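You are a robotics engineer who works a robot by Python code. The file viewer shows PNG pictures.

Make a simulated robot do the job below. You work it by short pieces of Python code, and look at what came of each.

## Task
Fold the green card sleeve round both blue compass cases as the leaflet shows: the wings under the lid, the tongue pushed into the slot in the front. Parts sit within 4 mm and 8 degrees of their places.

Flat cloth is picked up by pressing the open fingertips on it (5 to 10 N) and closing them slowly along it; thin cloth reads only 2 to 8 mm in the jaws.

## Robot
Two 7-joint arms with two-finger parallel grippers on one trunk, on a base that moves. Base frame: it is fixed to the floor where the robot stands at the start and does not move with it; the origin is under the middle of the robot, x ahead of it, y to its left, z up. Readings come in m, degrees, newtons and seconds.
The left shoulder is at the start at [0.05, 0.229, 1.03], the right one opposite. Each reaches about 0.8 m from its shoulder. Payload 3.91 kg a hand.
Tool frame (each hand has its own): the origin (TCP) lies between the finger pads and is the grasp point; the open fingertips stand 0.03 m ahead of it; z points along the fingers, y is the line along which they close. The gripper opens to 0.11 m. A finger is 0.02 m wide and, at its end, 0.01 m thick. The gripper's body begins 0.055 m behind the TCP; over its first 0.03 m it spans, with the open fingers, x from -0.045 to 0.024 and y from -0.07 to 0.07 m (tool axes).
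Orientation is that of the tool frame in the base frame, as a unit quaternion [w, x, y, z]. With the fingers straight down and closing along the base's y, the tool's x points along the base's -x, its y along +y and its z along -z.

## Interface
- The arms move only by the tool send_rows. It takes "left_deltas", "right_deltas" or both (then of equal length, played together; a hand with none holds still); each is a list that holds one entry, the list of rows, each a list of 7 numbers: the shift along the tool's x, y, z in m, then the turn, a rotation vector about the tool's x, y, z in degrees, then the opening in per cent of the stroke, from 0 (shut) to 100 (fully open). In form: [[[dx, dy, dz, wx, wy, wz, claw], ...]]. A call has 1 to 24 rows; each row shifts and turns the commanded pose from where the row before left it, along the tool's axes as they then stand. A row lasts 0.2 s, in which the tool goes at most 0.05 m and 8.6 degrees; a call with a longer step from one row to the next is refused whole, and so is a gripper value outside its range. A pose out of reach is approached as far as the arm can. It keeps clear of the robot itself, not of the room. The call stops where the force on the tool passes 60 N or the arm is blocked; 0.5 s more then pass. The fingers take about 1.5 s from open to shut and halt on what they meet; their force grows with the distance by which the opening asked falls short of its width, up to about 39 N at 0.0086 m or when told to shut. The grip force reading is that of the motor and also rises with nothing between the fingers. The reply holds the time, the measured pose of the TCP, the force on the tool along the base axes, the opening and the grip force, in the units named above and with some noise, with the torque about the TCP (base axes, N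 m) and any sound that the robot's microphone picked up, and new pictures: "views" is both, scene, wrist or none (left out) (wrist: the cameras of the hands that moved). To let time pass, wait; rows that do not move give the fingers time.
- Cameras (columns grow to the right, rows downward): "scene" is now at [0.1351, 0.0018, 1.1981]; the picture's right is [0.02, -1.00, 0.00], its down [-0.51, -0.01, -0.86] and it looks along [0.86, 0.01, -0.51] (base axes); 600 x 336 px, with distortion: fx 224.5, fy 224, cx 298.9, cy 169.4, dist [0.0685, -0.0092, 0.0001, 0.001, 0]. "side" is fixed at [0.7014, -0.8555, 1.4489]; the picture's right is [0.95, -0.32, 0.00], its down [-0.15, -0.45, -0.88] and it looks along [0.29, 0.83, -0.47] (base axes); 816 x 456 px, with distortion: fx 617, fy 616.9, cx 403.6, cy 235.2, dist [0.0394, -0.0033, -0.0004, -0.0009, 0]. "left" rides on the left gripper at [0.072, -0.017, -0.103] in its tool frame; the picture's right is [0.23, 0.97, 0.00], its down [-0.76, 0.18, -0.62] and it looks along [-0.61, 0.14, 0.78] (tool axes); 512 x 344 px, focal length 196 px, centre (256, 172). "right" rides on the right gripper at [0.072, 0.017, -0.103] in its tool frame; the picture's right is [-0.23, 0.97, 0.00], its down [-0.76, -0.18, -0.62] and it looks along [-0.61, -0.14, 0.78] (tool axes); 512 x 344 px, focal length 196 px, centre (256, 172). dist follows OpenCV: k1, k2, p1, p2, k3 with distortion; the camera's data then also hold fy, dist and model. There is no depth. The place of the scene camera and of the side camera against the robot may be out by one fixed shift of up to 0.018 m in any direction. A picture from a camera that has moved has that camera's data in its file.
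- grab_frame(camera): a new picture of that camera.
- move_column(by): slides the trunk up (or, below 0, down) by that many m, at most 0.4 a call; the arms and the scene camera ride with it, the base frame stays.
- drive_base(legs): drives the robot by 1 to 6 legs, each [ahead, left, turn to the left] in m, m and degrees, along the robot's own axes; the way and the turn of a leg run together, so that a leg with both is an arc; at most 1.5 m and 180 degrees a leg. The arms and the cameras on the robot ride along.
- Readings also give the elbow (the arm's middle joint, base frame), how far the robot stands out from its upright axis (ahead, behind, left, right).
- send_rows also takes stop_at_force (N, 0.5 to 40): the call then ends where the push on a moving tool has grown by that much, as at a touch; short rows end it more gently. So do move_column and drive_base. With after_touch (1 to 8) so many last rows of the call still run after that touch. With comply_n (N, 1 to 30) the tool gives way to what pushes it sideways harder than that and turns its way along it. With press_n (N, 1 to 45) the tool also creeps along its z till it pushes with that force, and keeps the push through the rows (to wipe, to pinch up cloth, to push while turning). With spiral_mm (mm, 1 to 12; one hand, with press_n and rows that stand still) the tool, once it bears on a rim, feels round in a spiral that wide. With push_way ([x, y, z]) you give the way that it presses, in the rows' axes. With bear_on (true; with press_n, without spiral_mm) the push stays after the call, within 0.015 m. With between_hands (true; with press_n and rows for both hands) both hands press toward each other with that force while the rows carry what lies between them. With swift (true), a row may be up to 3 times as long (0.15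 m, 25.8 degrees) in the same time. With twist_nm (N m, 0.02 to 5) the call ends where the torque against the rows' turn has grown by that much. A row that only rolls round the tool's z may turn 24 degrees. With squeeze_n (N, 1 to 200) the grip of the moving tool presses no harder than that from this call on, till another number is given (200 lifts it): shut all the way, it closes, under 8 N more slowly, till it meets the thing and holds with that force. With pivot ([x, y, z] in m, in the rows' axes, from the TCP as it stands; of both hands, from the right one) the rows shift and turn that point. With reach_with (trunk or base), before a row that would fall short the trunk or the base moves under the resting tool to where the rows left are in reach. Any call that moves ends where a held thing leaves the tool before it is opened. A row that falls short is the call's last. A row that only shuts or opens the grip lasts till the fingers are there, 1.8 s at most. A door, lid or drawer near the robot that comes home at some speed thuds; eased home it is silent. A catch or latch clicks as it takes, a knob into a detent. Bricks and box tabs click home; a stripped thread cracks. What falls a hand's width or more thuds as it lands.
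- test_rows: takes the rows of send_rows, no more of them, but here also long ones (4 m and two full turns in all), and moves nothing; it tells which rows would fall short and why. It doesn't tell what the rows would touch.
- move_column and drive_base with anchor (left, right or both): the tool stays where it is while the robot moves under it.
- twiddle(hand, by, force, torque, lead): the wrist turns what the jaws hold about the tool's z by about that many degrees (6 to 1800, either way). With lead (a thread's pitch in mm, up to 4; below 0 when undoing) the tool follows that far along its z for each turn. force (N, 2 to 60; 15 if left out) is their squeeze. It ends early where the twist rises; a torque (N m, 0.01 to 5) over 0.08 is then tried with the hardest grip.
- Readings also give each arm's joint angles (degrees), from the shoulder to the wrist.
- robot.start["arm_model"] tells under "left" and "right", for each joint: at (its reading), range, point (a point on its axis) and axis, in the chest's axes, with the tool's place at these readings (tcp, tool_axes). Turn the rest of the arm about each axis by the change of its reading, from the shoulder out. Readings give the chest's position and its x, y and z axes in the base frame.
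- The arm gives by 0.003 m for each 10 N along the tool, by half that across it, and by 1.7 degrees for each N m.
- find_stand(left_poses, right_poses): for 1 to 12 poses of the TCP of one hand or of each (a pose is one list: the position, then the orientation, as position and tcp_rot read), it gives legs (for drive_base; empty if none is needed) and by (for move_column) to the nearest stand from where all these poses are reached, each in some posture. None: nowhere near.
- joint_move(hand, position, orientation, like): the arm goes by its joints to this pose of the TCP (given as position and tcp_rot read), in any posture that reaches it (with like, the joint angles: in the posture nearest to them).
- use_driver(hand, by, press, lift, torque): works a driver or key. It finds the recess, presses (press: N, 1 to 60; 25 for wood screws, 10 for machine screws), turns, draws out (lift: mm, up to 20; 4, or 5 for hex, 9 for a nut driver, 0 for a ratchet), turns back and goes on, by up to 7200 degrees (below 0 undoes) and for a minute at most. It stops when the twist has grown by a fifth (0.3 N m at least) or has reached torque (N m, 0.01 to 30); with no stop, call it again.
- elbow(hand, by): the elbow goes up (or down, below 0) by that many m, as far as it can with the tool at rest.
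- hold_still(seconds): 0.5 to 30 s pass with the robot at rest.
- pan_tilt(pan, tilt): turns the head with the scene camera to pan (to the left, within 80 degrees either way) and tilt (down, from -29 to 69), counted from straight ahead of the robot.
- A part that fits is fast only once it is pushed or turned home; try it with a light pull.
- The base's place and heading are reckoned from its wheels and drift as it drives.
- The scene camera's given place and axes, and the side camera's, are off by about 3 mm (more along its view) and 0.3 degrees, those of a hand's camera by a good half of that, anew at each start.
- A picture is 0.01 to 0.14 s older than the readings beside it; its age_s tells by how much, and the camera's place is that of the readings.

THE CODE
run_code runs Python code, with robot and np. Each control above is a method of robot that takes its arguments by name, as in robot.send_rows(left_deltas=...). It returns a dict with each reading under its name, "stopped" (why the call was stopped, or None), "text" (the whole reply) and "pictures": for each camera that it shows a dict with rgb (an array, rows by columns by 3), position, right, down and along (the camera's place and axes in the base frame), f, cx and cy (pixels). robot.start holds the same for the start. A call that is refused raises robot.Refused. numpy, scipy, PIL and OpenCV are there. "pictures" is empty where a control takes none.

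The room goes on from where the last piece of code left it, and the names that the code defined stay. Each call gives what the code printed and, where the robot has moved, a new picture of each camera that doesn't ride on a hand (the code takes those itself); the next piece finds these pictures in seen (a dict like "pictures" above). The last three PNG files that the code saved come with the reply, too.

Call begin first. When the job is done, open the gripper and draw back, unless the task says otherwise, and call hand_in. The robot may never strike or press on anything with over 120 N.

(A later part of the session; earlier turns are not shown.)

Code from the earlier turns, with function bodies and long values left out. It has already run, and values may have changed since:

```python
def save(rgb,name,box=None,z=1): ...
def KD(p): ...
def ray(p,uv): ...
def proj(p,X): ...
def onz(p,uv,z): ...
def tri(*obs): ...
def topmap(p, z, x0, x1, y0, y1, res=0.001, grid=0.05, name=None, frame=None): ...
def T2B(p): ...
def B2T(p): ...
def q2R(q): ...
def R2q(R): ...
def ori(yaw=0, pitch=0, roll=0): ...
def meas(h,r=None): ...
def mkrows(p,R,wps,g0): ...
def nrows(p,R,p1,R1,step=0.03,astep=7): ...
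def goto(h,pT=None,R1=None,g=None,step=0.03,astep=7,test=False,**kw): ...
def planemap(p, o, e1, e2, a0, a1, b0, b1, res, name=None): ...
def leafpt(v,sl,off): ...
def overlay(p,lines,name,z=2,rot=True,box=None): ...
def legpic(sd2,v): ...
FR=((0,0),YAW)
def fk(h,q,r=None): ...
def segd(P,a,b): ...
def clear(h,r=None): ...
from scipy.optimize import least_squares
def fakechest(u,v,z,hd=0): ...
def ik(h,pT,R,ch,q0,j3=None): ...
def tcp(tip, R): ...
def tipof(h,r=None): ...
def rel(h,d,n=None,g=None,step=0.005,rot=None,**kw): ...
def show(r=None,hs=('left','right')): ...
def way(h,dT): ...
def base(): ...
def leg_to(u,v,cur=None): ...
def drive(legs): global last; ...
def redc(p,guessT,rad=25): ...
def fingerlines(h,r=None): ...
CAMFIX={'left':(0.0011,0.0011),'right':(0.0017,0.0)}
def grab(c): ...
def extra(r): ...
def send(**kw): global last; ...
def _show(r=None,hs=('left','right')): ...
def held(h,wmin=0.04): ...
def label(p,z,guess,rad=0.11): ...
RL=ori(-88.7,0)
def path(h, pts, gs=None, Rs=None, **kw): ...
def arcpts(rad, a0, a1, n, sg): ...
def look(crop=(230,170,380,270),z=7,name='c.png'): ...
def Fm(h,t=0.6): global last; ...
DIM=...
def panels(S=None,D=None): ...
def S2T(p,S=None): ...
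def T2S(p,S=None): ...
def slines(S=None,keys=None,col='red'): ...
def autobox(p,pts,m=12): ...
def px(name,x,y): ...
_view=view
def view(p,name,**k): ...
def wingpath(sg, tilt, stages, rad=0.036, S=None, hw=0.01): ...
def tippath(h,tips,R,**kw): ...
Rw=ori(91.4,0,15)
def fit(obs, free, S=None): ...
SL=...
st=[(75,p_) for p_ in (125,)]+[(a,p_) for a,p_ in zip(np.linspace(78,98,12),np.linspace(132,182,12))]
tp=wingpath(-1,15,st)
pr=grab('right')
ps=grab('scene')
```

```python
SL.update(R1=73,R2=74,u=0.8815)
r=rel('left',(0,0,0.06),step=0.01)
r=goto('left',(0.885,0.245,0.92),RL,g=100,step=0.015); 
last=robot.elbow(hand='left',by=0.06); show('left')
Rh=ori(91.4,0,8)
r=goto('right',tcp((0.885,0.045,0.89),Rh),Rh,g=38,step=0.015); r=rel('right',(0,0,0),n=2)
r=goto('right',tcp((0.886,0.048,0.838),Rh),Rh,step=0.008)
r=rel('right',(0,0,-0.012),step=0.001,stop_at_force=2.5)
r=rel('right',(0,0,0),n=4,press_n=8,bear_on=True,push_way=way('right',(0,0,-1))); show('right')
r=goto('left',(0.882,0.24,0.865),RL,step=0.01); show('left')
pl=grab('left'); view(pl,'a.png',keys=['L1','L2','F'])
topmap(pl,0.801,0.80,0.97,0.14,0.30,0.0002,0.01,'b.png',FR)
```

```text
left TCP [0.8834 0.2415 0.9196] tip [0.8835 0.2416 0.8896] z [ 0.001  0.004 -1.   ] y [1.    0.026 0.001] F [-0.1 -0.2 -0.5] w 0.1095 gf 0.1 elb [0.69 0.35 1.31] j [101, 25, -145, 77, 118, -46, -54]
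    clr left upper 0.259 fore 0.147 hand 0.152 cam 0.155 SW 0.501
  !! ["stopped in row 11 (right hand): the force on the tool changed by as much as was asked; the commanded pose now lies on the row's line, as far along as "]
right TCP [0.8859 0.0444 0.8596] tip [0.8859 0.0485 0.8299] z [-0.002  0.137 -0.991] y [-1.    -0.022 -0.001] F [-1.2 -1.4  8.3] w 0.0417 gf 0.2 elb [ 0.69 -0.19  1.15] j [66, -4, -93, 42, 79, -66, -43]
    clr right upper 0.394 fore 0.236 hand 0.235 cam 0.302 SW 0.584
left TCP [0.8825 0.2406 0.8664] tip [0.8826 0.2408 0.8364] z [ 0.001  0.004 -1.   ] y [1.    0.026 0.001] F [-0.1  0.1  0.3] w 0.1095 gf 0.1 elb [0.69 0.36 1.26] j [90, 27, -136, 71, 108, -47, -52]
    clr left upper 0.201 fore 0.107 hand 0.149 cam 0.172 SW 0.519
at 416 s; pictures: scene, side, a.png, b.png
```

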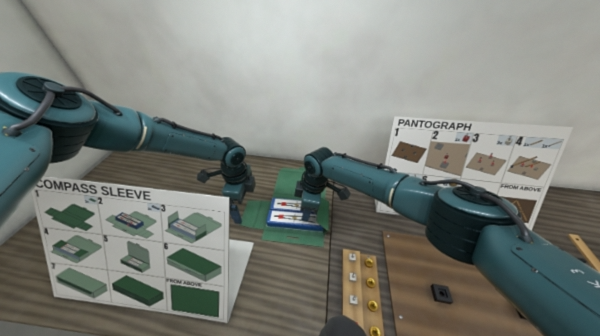

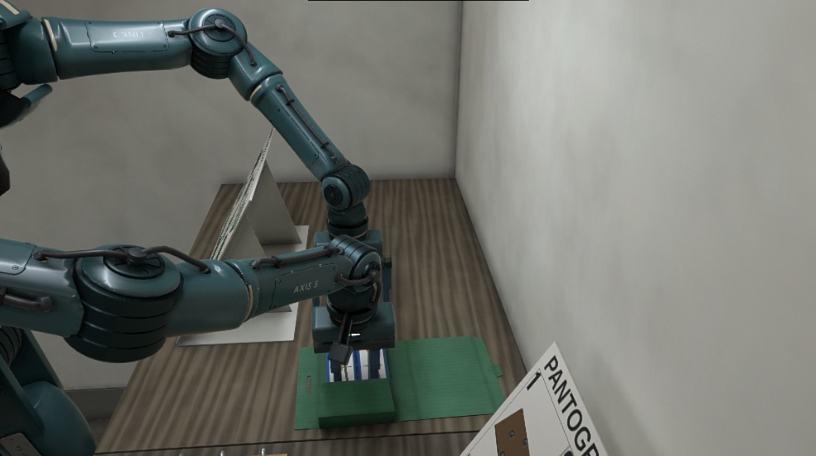

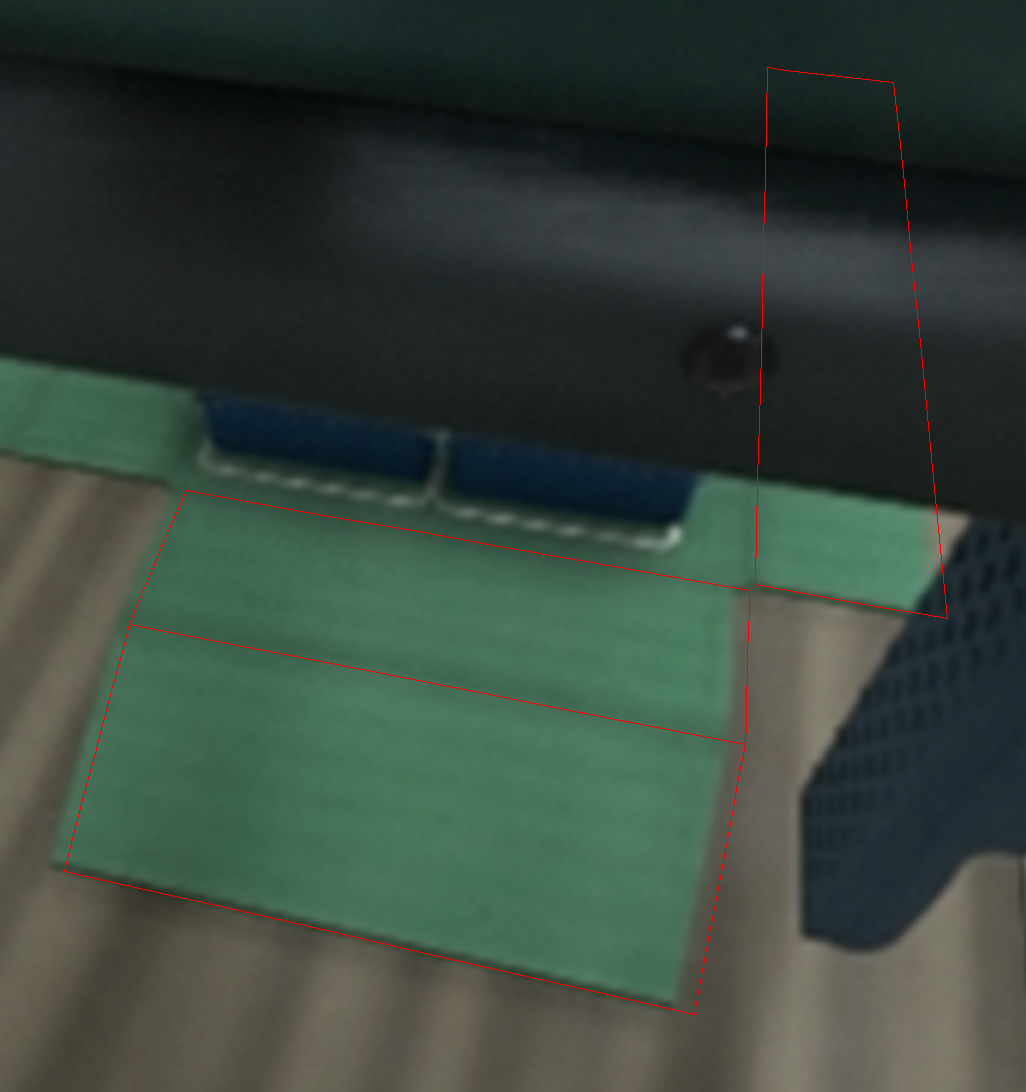

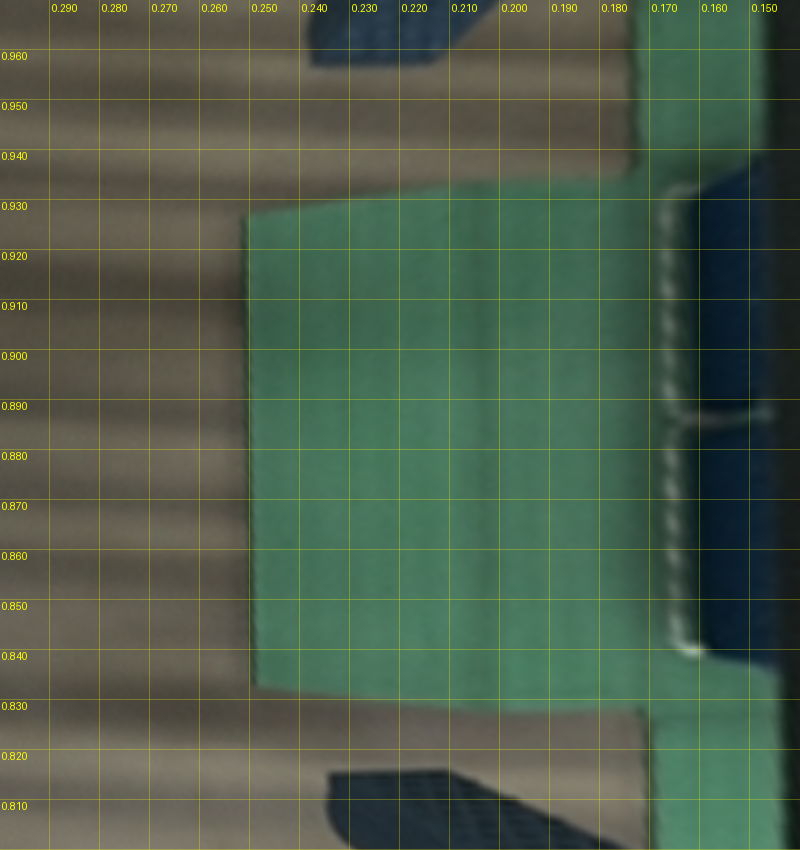

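```python
last=robot.elbow(hand='left',by=0.04)
r=goto('left',(0.8785,0.2395,0.838),RL,step=0.005); show('left')
r=rel('left',(0,0,-0.012),step=0.001,stop_at_force=2.5); show('left')
pl=grab('left'); save(np.rot90(pl['rgb'],2),'b.png',(120,120,390,260),4.5)
r=rel('left',(0,0,0),n=5,press_n=3); show('left')
r=rel('left',(0,0,0),n=6,g=80,squeeze_n=6,press_n=3); show('left')
pl=grab('left'); save(np.rot90(pl['rgb'],2),'a.png',(120,120,390,260),4.5)
```

```text
left TCP [0.8789 0.2399 0.8373] tip [0.8789 0.2397 0.8073] z [-0.    -0.007 -1.   ] y [ 1.     0.013 -0.001] F [ 0.1 -0.3  0.7] w 0.1095 gf 0.2 elb [0.69 0.35 1.23] j [84, 26, -133, 66, 106, -46, -53]
    clr left upper 0.178 fore 0.086 hand 0.139 cam 0.162 SW 0.532
  !! ["stopped in row 10 (left hand): the force on the tool changed by as much as was asked; the commanded pose now lies on the row's line, as far along as t"]
left TCP [0.8784 0.2387 0.8309] tip [0.8784 0.2385 0.8009] z [-0.    -0.007 -1.   ] y [ 1.     0.013 -0.001] F [ 0.6 -0.4  0.4] w 0.1095 gf 0.2 elb [0.68 0.36 1.21] j [78, 29, -122, 65, 97, -51, -52]
    clr left upper 0.158 fore 0.072 hand 0.137 cam 0.160 SW 0.535
left TCP [0.8782 0.2386 0.8306] tip [0.8782 0.2384 0.8006] z [-0.001 -0.004 -1.   ] y [ 1.     0.013 -0.001] F [-0.1  0.2  1.6] w 0.1099 gf 0.0 elb [0.68 0.36 1.21] j [78, 29, -122, 65, 96, -51, -52]
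    clr left upper 0.157 fore 0.071 hand 0.137 cam 0.159 SW 0.535
left TCP [0.8787 0.2388 0.8305] tip [0.8787 0.2387 0.8005] z [ 0.    -0.003 -1.   ] y [1.    0.016 0.   ] F [1.6 0.9 2.7] w 0.0977 gf 7.6 elb [0.68 0.37 1.21] j [78, 29, -122, 65, 96, -51, -52]
    clr left upper 0.157 fore 0.072 hand 0.138 cam 0.159 SW 0.535
at 425 s; pictures: scene, side, b.png, a.png
```

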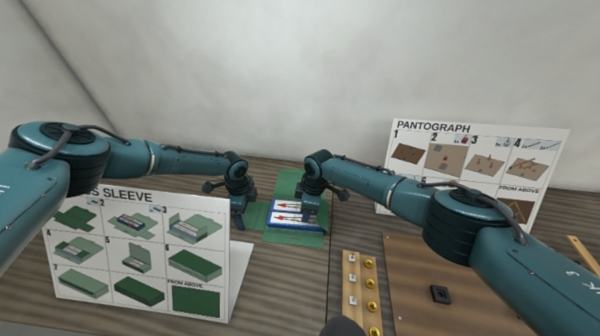

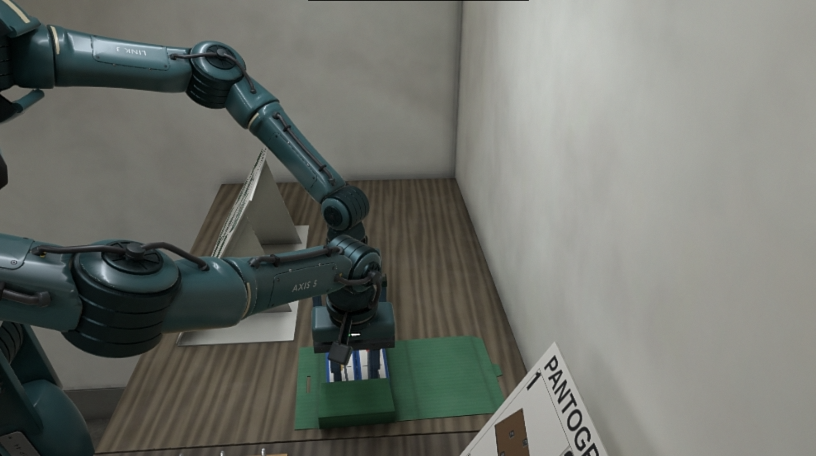

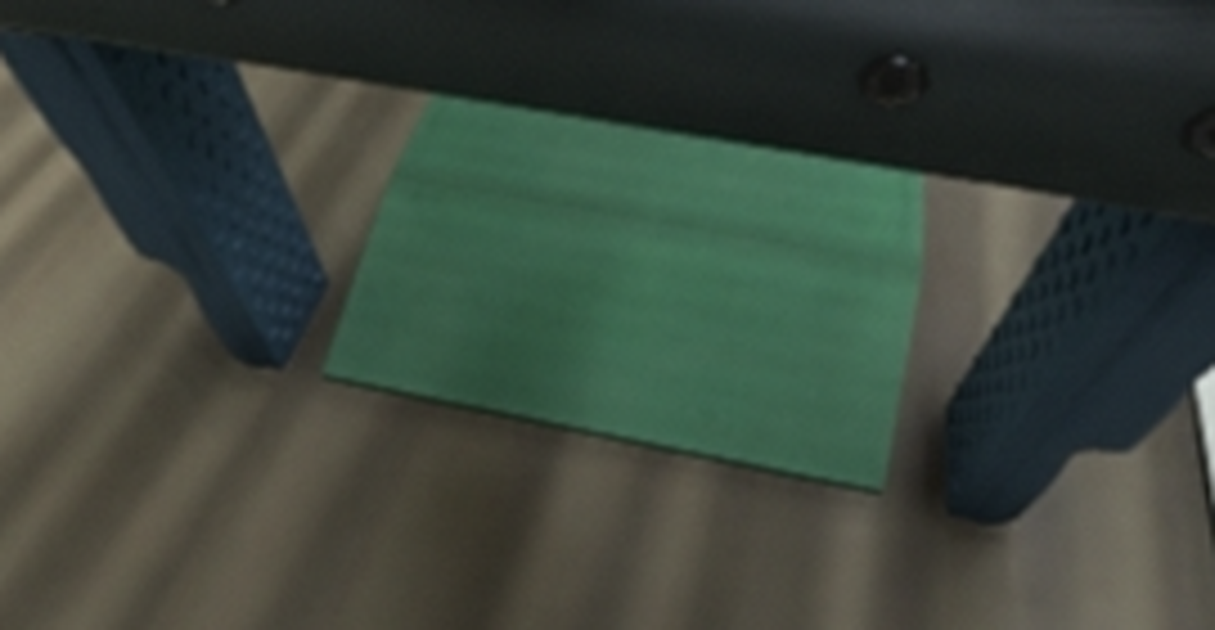

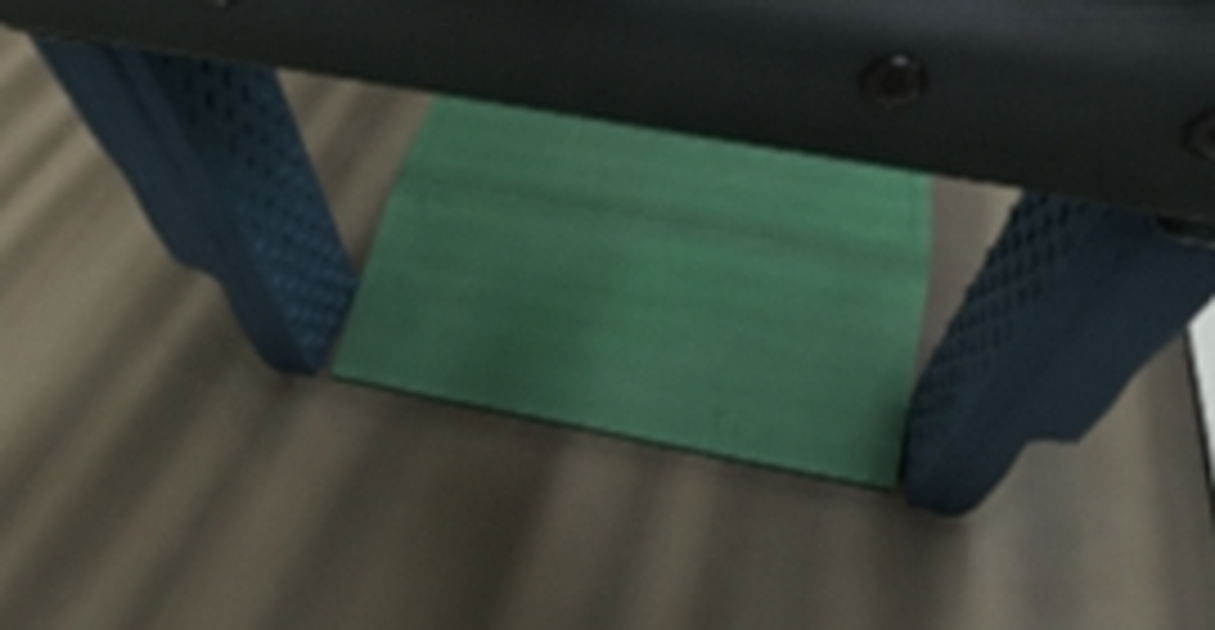

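```python
r=rel('left',(0,0,0.001),n=1)
a=0
for a1 in (25,50,70,85):
    r=path('left',arcpts(0.0572,a,a1,8,1)); a=a1
    F=Fm('left'); rad=np.array([0,np.cos(np.radians(a)),np.sin(np.radians(a))]); tan=np.array([0,-np.sin(np.radians(a)),np.cos(np.radians(a))])
    print(a,'F',F.round(1),'radial',round(F@rad,1),'tang',round(F@tan,1),tipof('left'),last['left_grip_width'],clear('left')['fore'])
    if abs(F@rad)>1.2: rel('left',rad*np.clip(F@rad*0.0003,-0.001,0.001),n=1)
r=rel('left',(0,0,0),n=3,g=100)
r=rel('left',(0,0.012,0.05),step=0.008)
r=goto('left',(0.882,0.235,0.94),ori(-88.7,0,-10),step=0.015); last=robot.elbow(hand='left',by=0.06); show()
pl=grab('left'); view(pl,'a.png',S=dict(SL,L1=60),keys=['L1','L2','F','base'])
ps=grab('scene'); view(ps,'b.png',S=dict(SL,L1=60),keys=['base','R1','R2','F','L1','L2'])
```

```text
25 F [2.  2.  0.3] radial 1.9 tang -0.6 [0.878  0.2347 0.8259] 0.0976 0.087
50 F [-0.4  3.8  1.5] radial 3.6 tang -2.0 [0.8783 0.22   0.8443] 0.0977 0.099
70 F [1.7 0.9 1.6] radial 1.8 tang -0.3 [0.8796 0.2029 0.8555] 0.0977 0.109
  !! ['stopped in row 8 (left hand): the held thing left the tool; the commanded pose is now the measured one']
85 F [2.8 0.9 0. ] radial 0.1 tang -0.9 [0.8812 0.1892 0.8604] 0.0888 0.112
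left TCP [0.8833 0.2345 0.9409] tip [0.8835 0.2295 0.9113] z [ 0.005 -0.169 -0.986] y [1.    0.026 0.001] F [0.9 0.  1. ] w 0.1097 gf 0.1 elb [0.68 0.38 1.32] j [102, 31, -141, 78, 125, -44, -63]
right TCP [0.8856 0.0455 0.8595] tip [0.8856 0.0497 0.8298] z [-0.003  0.139 -0.99 ] y [-1.    -0.025 -0.001] F [-0.1  1.   8. ] w 0.0416 gf 0.3 elb [ 0.69 -0.18  1.14] j [65, -4, -92, 41, 79, -66, -43]
    clr left upper 0.264 fore 0.153 hand 0.151 cam 0.153 SW 0.497
    clr right upper 0.393 fore 0.236 hand 0.235 cam 0.302 SW 0.585
at 443 s; pictures: scene, side, a.png, b.png
```

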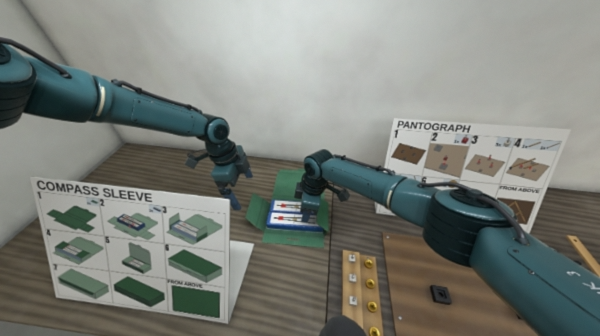

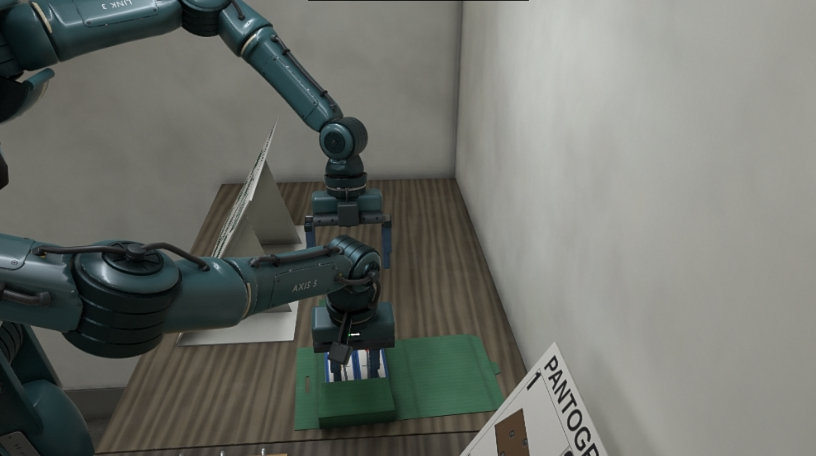

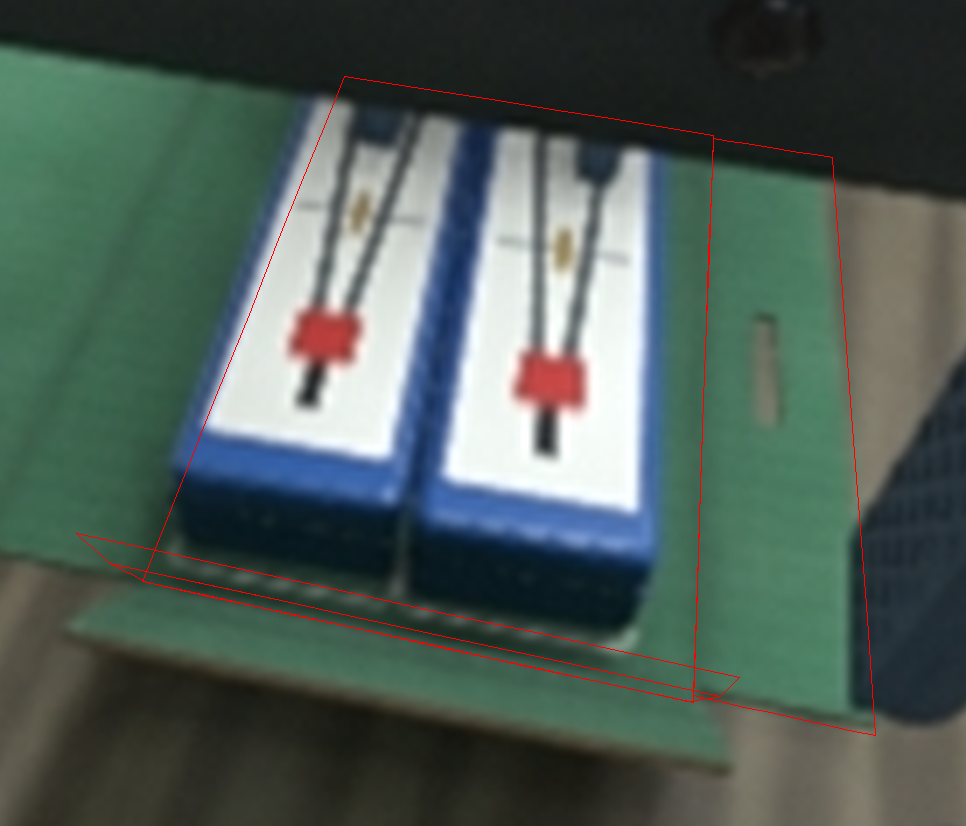

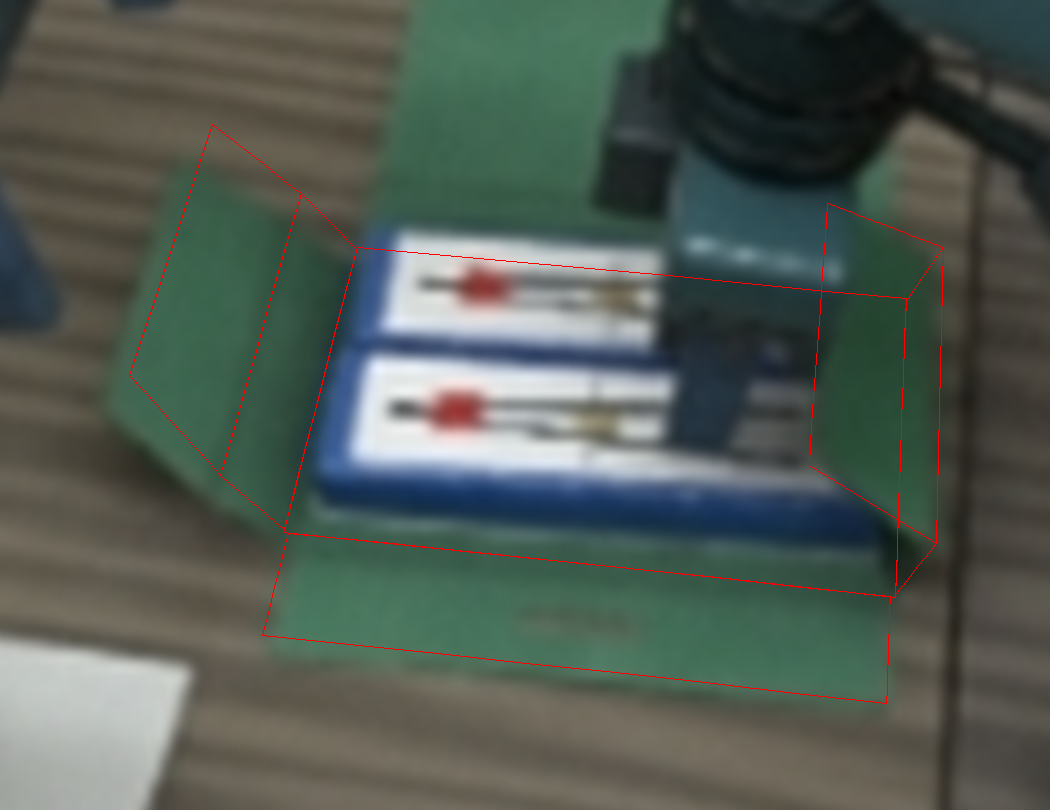

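```python
Rwl=ori(-88.6,0,-15)
st=[(a,a) for a in np.linspace(36,97,11)]+[(97,p_) for p_ in np.linspace(104,182,12)]
tp=wingpath(1,15,st)
r=goto('left',tcp(tp[0]+(0,0.010,0.06),Rwl),Rwl,g=35,squeeze_n=200); r=rel('left',(0,0,0),n=2)
last=robot.elbow(hand='left',by=0.05)
r=goto('left',tcp(tp[0]+(0,0.004,0),Rwl),Rwl,step=0.012); show('left')
r=tippath('left',tp[1:14],Rwl); print(Fm('left'))
r=tippath('left',tp[14:],Rwl); print(Fm('left',2)); show()
pl=grab('left'); view(pl,'c.png',S=dict(SL,L1=97,L2=85),keys=['base','L1','L2'])
r=tippath('left',tp[::-1][1:14],Rwl)
r=goto('left',(0.882,0.235,0.94),ori(-88.7,0,-15),g=100,step=0.015)
r=rel('right',(0,0,0.06),step=0.01)
r=goto('right',(0.86,-0.04,0.96),ori(91,0,10),g=100); show()
SL.update(L1=73,L2=74)
pl=grab('left'); view(pl,'a.png',keys=['L1','L2','F','base'])
ps=grab('scene'); view(ps,'b.png')
```

```text
left TCP [0.8749 0.2485 0.8659] tip [0.8748 0.2406 0.837 ] z [-0.002 -0.264 -0.965] y [ 1.     0.025 -0.009] F [0.5 0.  0.7] w 0.0384 gf 0.1 elb [0.67 0.39 1.25] j [88, 33, -136, 68, 130, -40, -75]
    clr left upper 0.203 fore 0.096 hand 0.142 cam 0.168 SW 0.526
[-0.3759  1.0386  0.8   ]
[-0.4171  0.4075  2.7   ]
left TCP [0.8807 0.1503 0.8645] tip [0.8808 0.1423 0.8356] z [ 0.004 -0.266 -0.964] y [ 1.     0.027 -0.003] F [-0.4  0.4  2.7] w 0.0384 gf 0.1 elb [0.69 0.35 1.22] j [82, 26, -122, 69, 112, -44, -56]
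right TCP [0.8859 0.0454 0.8595] tip [0.8859 0.0494 0.8298] z [-0.     0.135 -0.991] y [-1.    -0.022 -0.003] F [-1.2  0.1  8.9] w 0.0416 gf 0.8 elb [ 0.69 -0.18  1.14] j [65, -5, -91, 41, 78, -66, -44]
    clr left upper 0.173 fore 0.094 hand 0.149 cam 0.163 SW 0.524
    clr right upper 0.392 fore 0.235 hand 0.235 cam 0.301 SW 0.585
left TCP [0.8815 0.2329 0.9384] tip [0.8816 0.2251 0.9094] z [ 0.003 -0.26  -0.966] y [ 1.     0.026 -0.004] F [-0.7 -0.7  0.7] w 0.1099 gf 0.0 elb [0.65 0.42 1.27] j [91, 40, -121, 78, 114, -52, -62]
right TCP [ 0.856  -0.0383  0.9605] tip [ 0.8561 -0.0332  0.9309] z [ 0.002  0.171 -0.985] y [-1.    -0.019 -0.005] F [0.5 0.5 0.2] w 0.1096 gf 0.1 elb [ 0.69 -0.32  1.18] j [73, 20, -88, 80, 80, -74, -31]
    clr left upper 0.223 fore 0.137 hand 0.153 cam 0.153 SW 0.499
    clr right upper 0.526 fore 0.308 hand 0.277 cam 0.346 SW 0.492
at 463 s; pictures: scene, side, c.png, a.png, b.png
```

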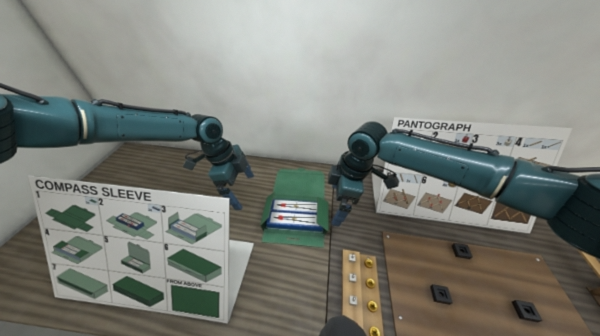

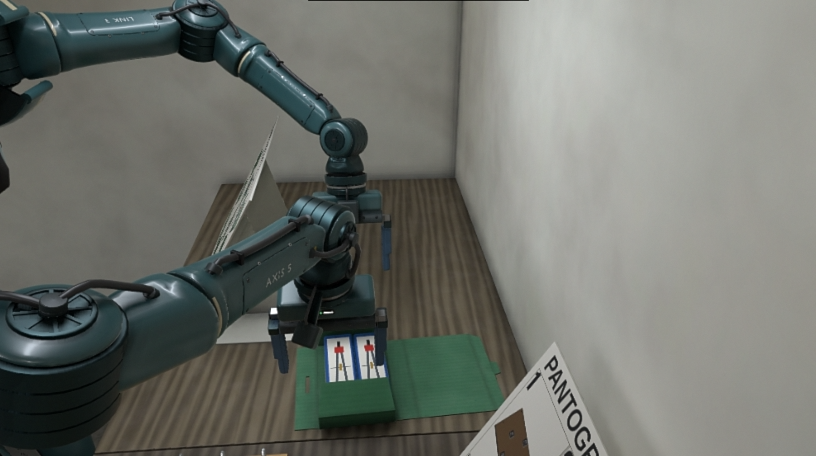

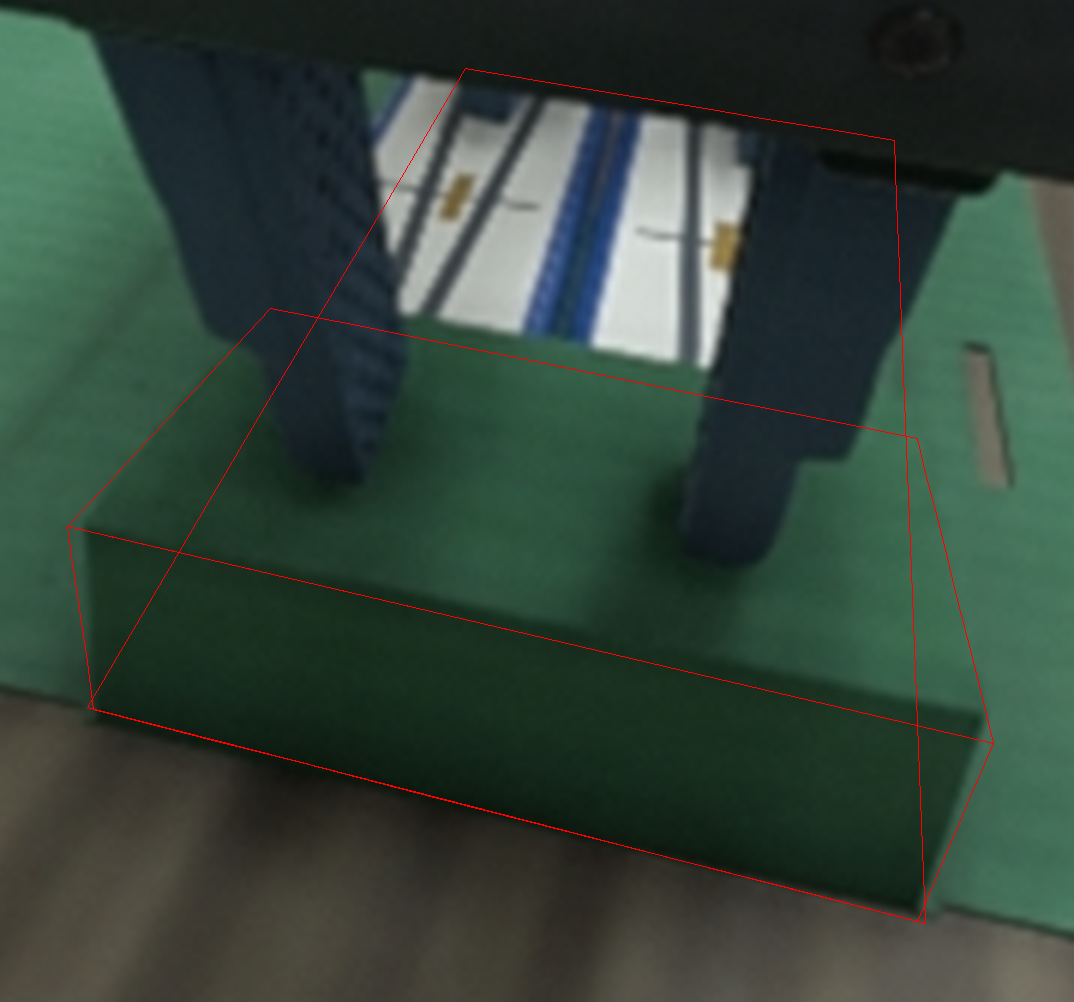

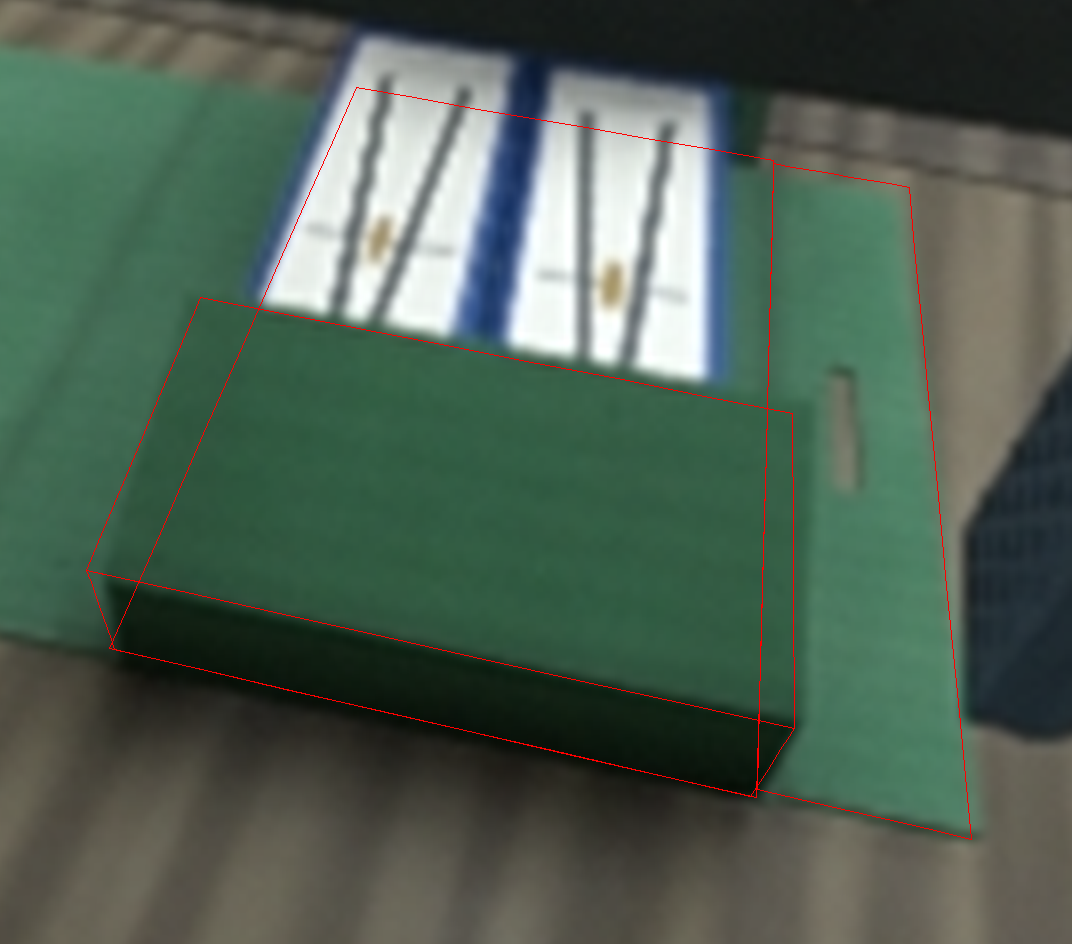

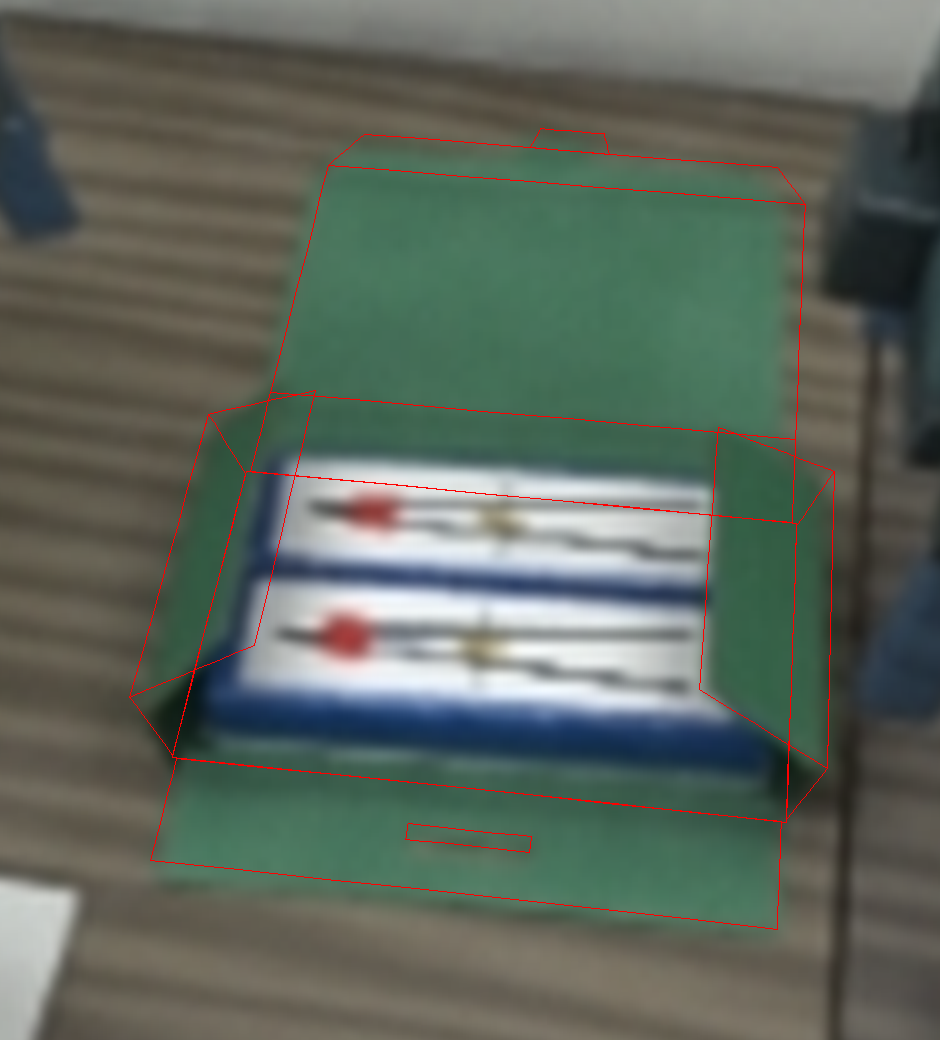

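```python
r=goto('left',(0.86,0.26,1.16),ori(-88.7,0,0))
r=goto('right',(0.87,0.05,0.96),ori(12,0)); show()
pr=grab('right'); view(pr,'a.png',draw=False)
topmap(pr,0.801,0.77,1.02,-0.06,0.22,0.00025,0.01,'b.png',FR)
topmap(pr,0.8293,0.80,0.96,-0.04,0.2,0.00022,0.01,'c.png',FR)
```

```text
left TCP [0.8598 0.2591 1.1606] tip [0.8597 0.2591 1.1306] z [-0.003  0.002 -1.   ] y [ 1.     0.017 -0.003] F [ 0.9  0.6 -1. ] w 0.1099 gf 0.0 elb [0.62 0.43 1.39] j [121, 43, -122, 90, 112, -81, -50]
right TCP [0.8727 0.0476 0.959 ] tip [0.8726 0.0475 0.929 ] z [-0.003 -0.003 -1.   ] y [-0.209  0.978 -0.002] F [-0.7  0.2 -0.5] w 0.1096 gf 0.1 elb [ 0.71 -0.2   1.19] j [73, -2, -87, 56, 74, -83, 47]
    clr left upper 0.347 fore 0.310 hand 0.164 cam 0.242 SW 0.459
    clr right upper 0.413 fore 0.222 hand 0.203 cam 0.177 SW 0.557
at 467 s; pictures: scene, side, a.png, b.png, c.png
```

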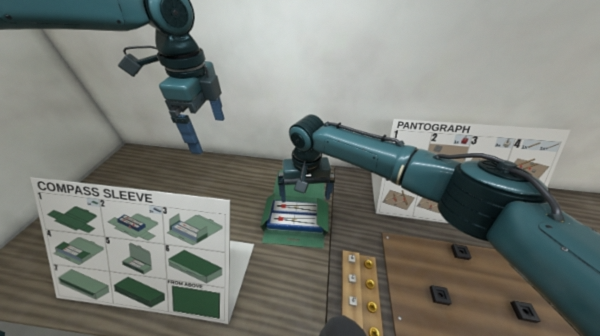

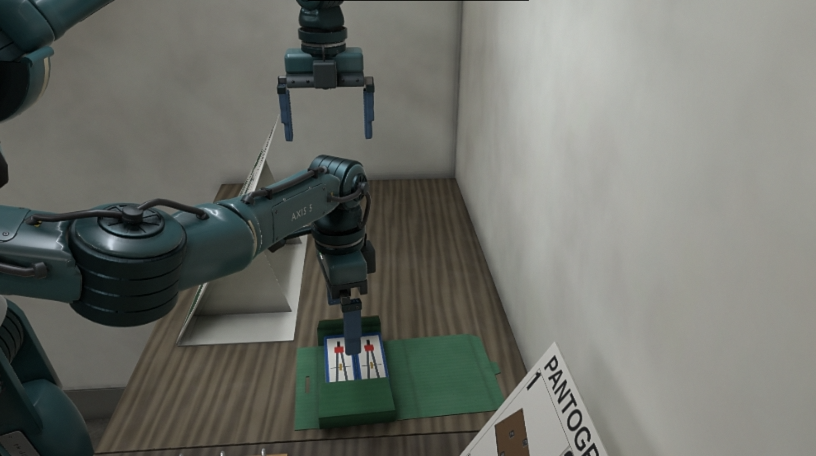

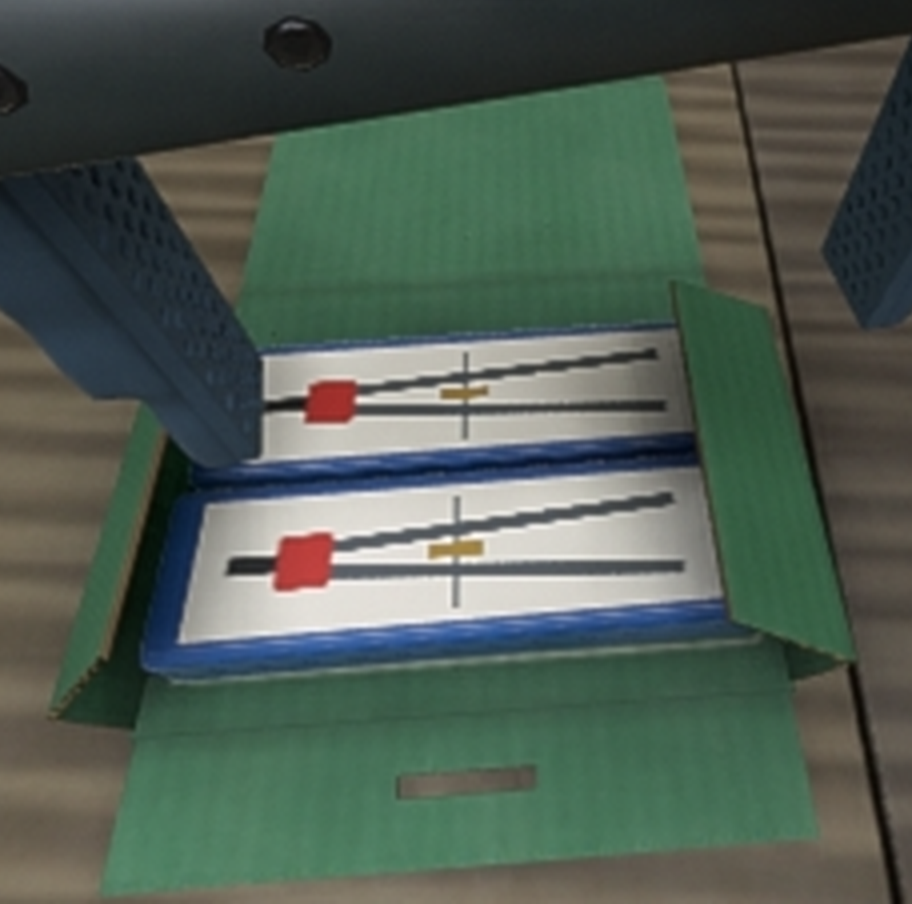

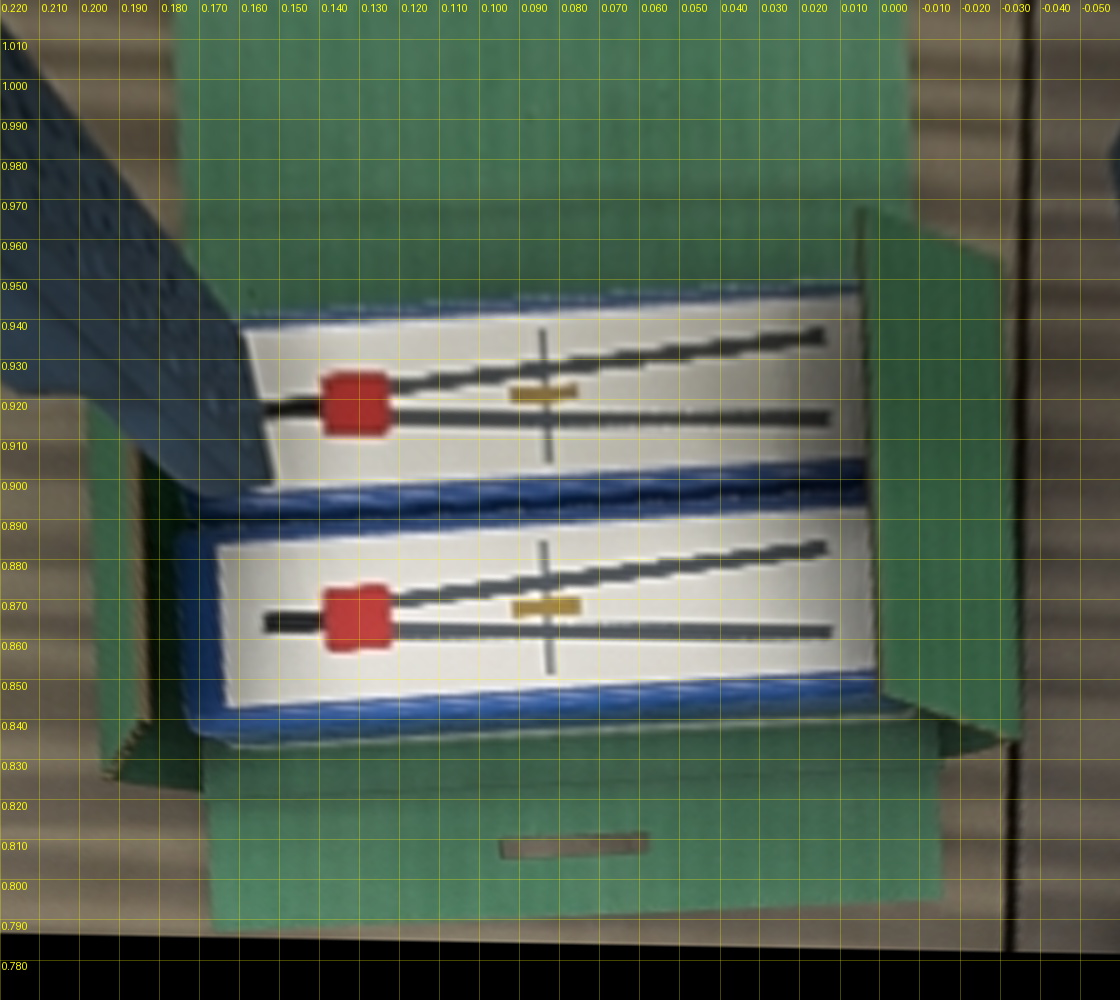

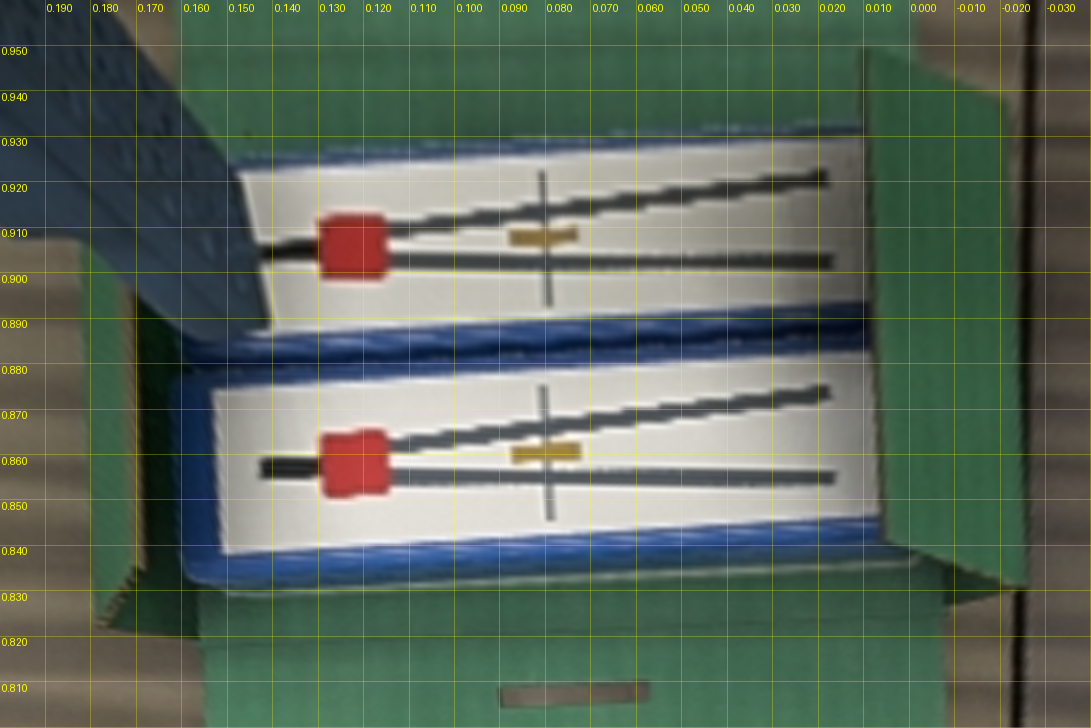

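```python
SL.update(u=0.8785,v=0.0795,yaw=2.45,L1=73,L2=68)
r=goto('left',(0.74,0.22,1.28),ori(-20,10))
r=goto('right',(0.80,-0.02,1.10),ori(10,0),g=73)
drive([leg_to(0.27,0.11)])
last=robot.move_column(by=-0.06); show()
r=goto('right',(0.80,0.06,0.93),ori(2.45,0)); show('right')
pr=grab('right'); view(pr,'a.png',keys=['F','slot','base'],m=30)
topmap(pr,0.801,0.70,0.90,-0.12,0.24,0.0003,0.01,'b.png',FR)
```

```text
base [0.2678 0.1147 0.    ] chest [0.2685 0.116  1.2746] None
left TCP [0.653  0.3362 1.2204] tip [0.6583 0.3364 1.1909] z [ 0.178  0.006 -0.984] y [0.338 0.939 0.066] F [ 1.3  0.5 -0.6] w 0.1099 gf 0.0 elb [0.44 0.57 1.39] j [148, 51, -120, 116, 119, -86, 36]
right TCP [0.7105 0.0978 1.0393] tip [0.7105 0.0978 1.0093] z [ 0.  0. -1.] y [-0.174  0.985  0.   ] F [ 0.5 -0.1 -0.3] w 0.0807 gf 0.1 elb [ 0.62 -0.18  1.18] j [83, 16, -79, 94, 84, -99, 66]
    clr left upper 0.427 fore 0.367 hand 0.181 cam 0.300 SW 0.356
    clr right upper 0.415 fore 0.198 hand 0.097 cam 0.166 SW 0.445
right TCP [0.8    0.0587 0.9291] tip [0.7999 0.0587 0.8991] z [-0.002 -0.    -1.   ] y [-0.048  0.999 -0.   ] F [-0.4 -0.3  0.6] w 0.0807 gf 0.0 elb [ 0.61 -0.17  1.14] j [74, 15, -83, 70, 75, -87, 52]
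    clr right upper 0.396 fore 0.164 hand 0.152 cam 0.140 SW 0.520
at 476 s; pictures: scene, side, a.png, b.png
```

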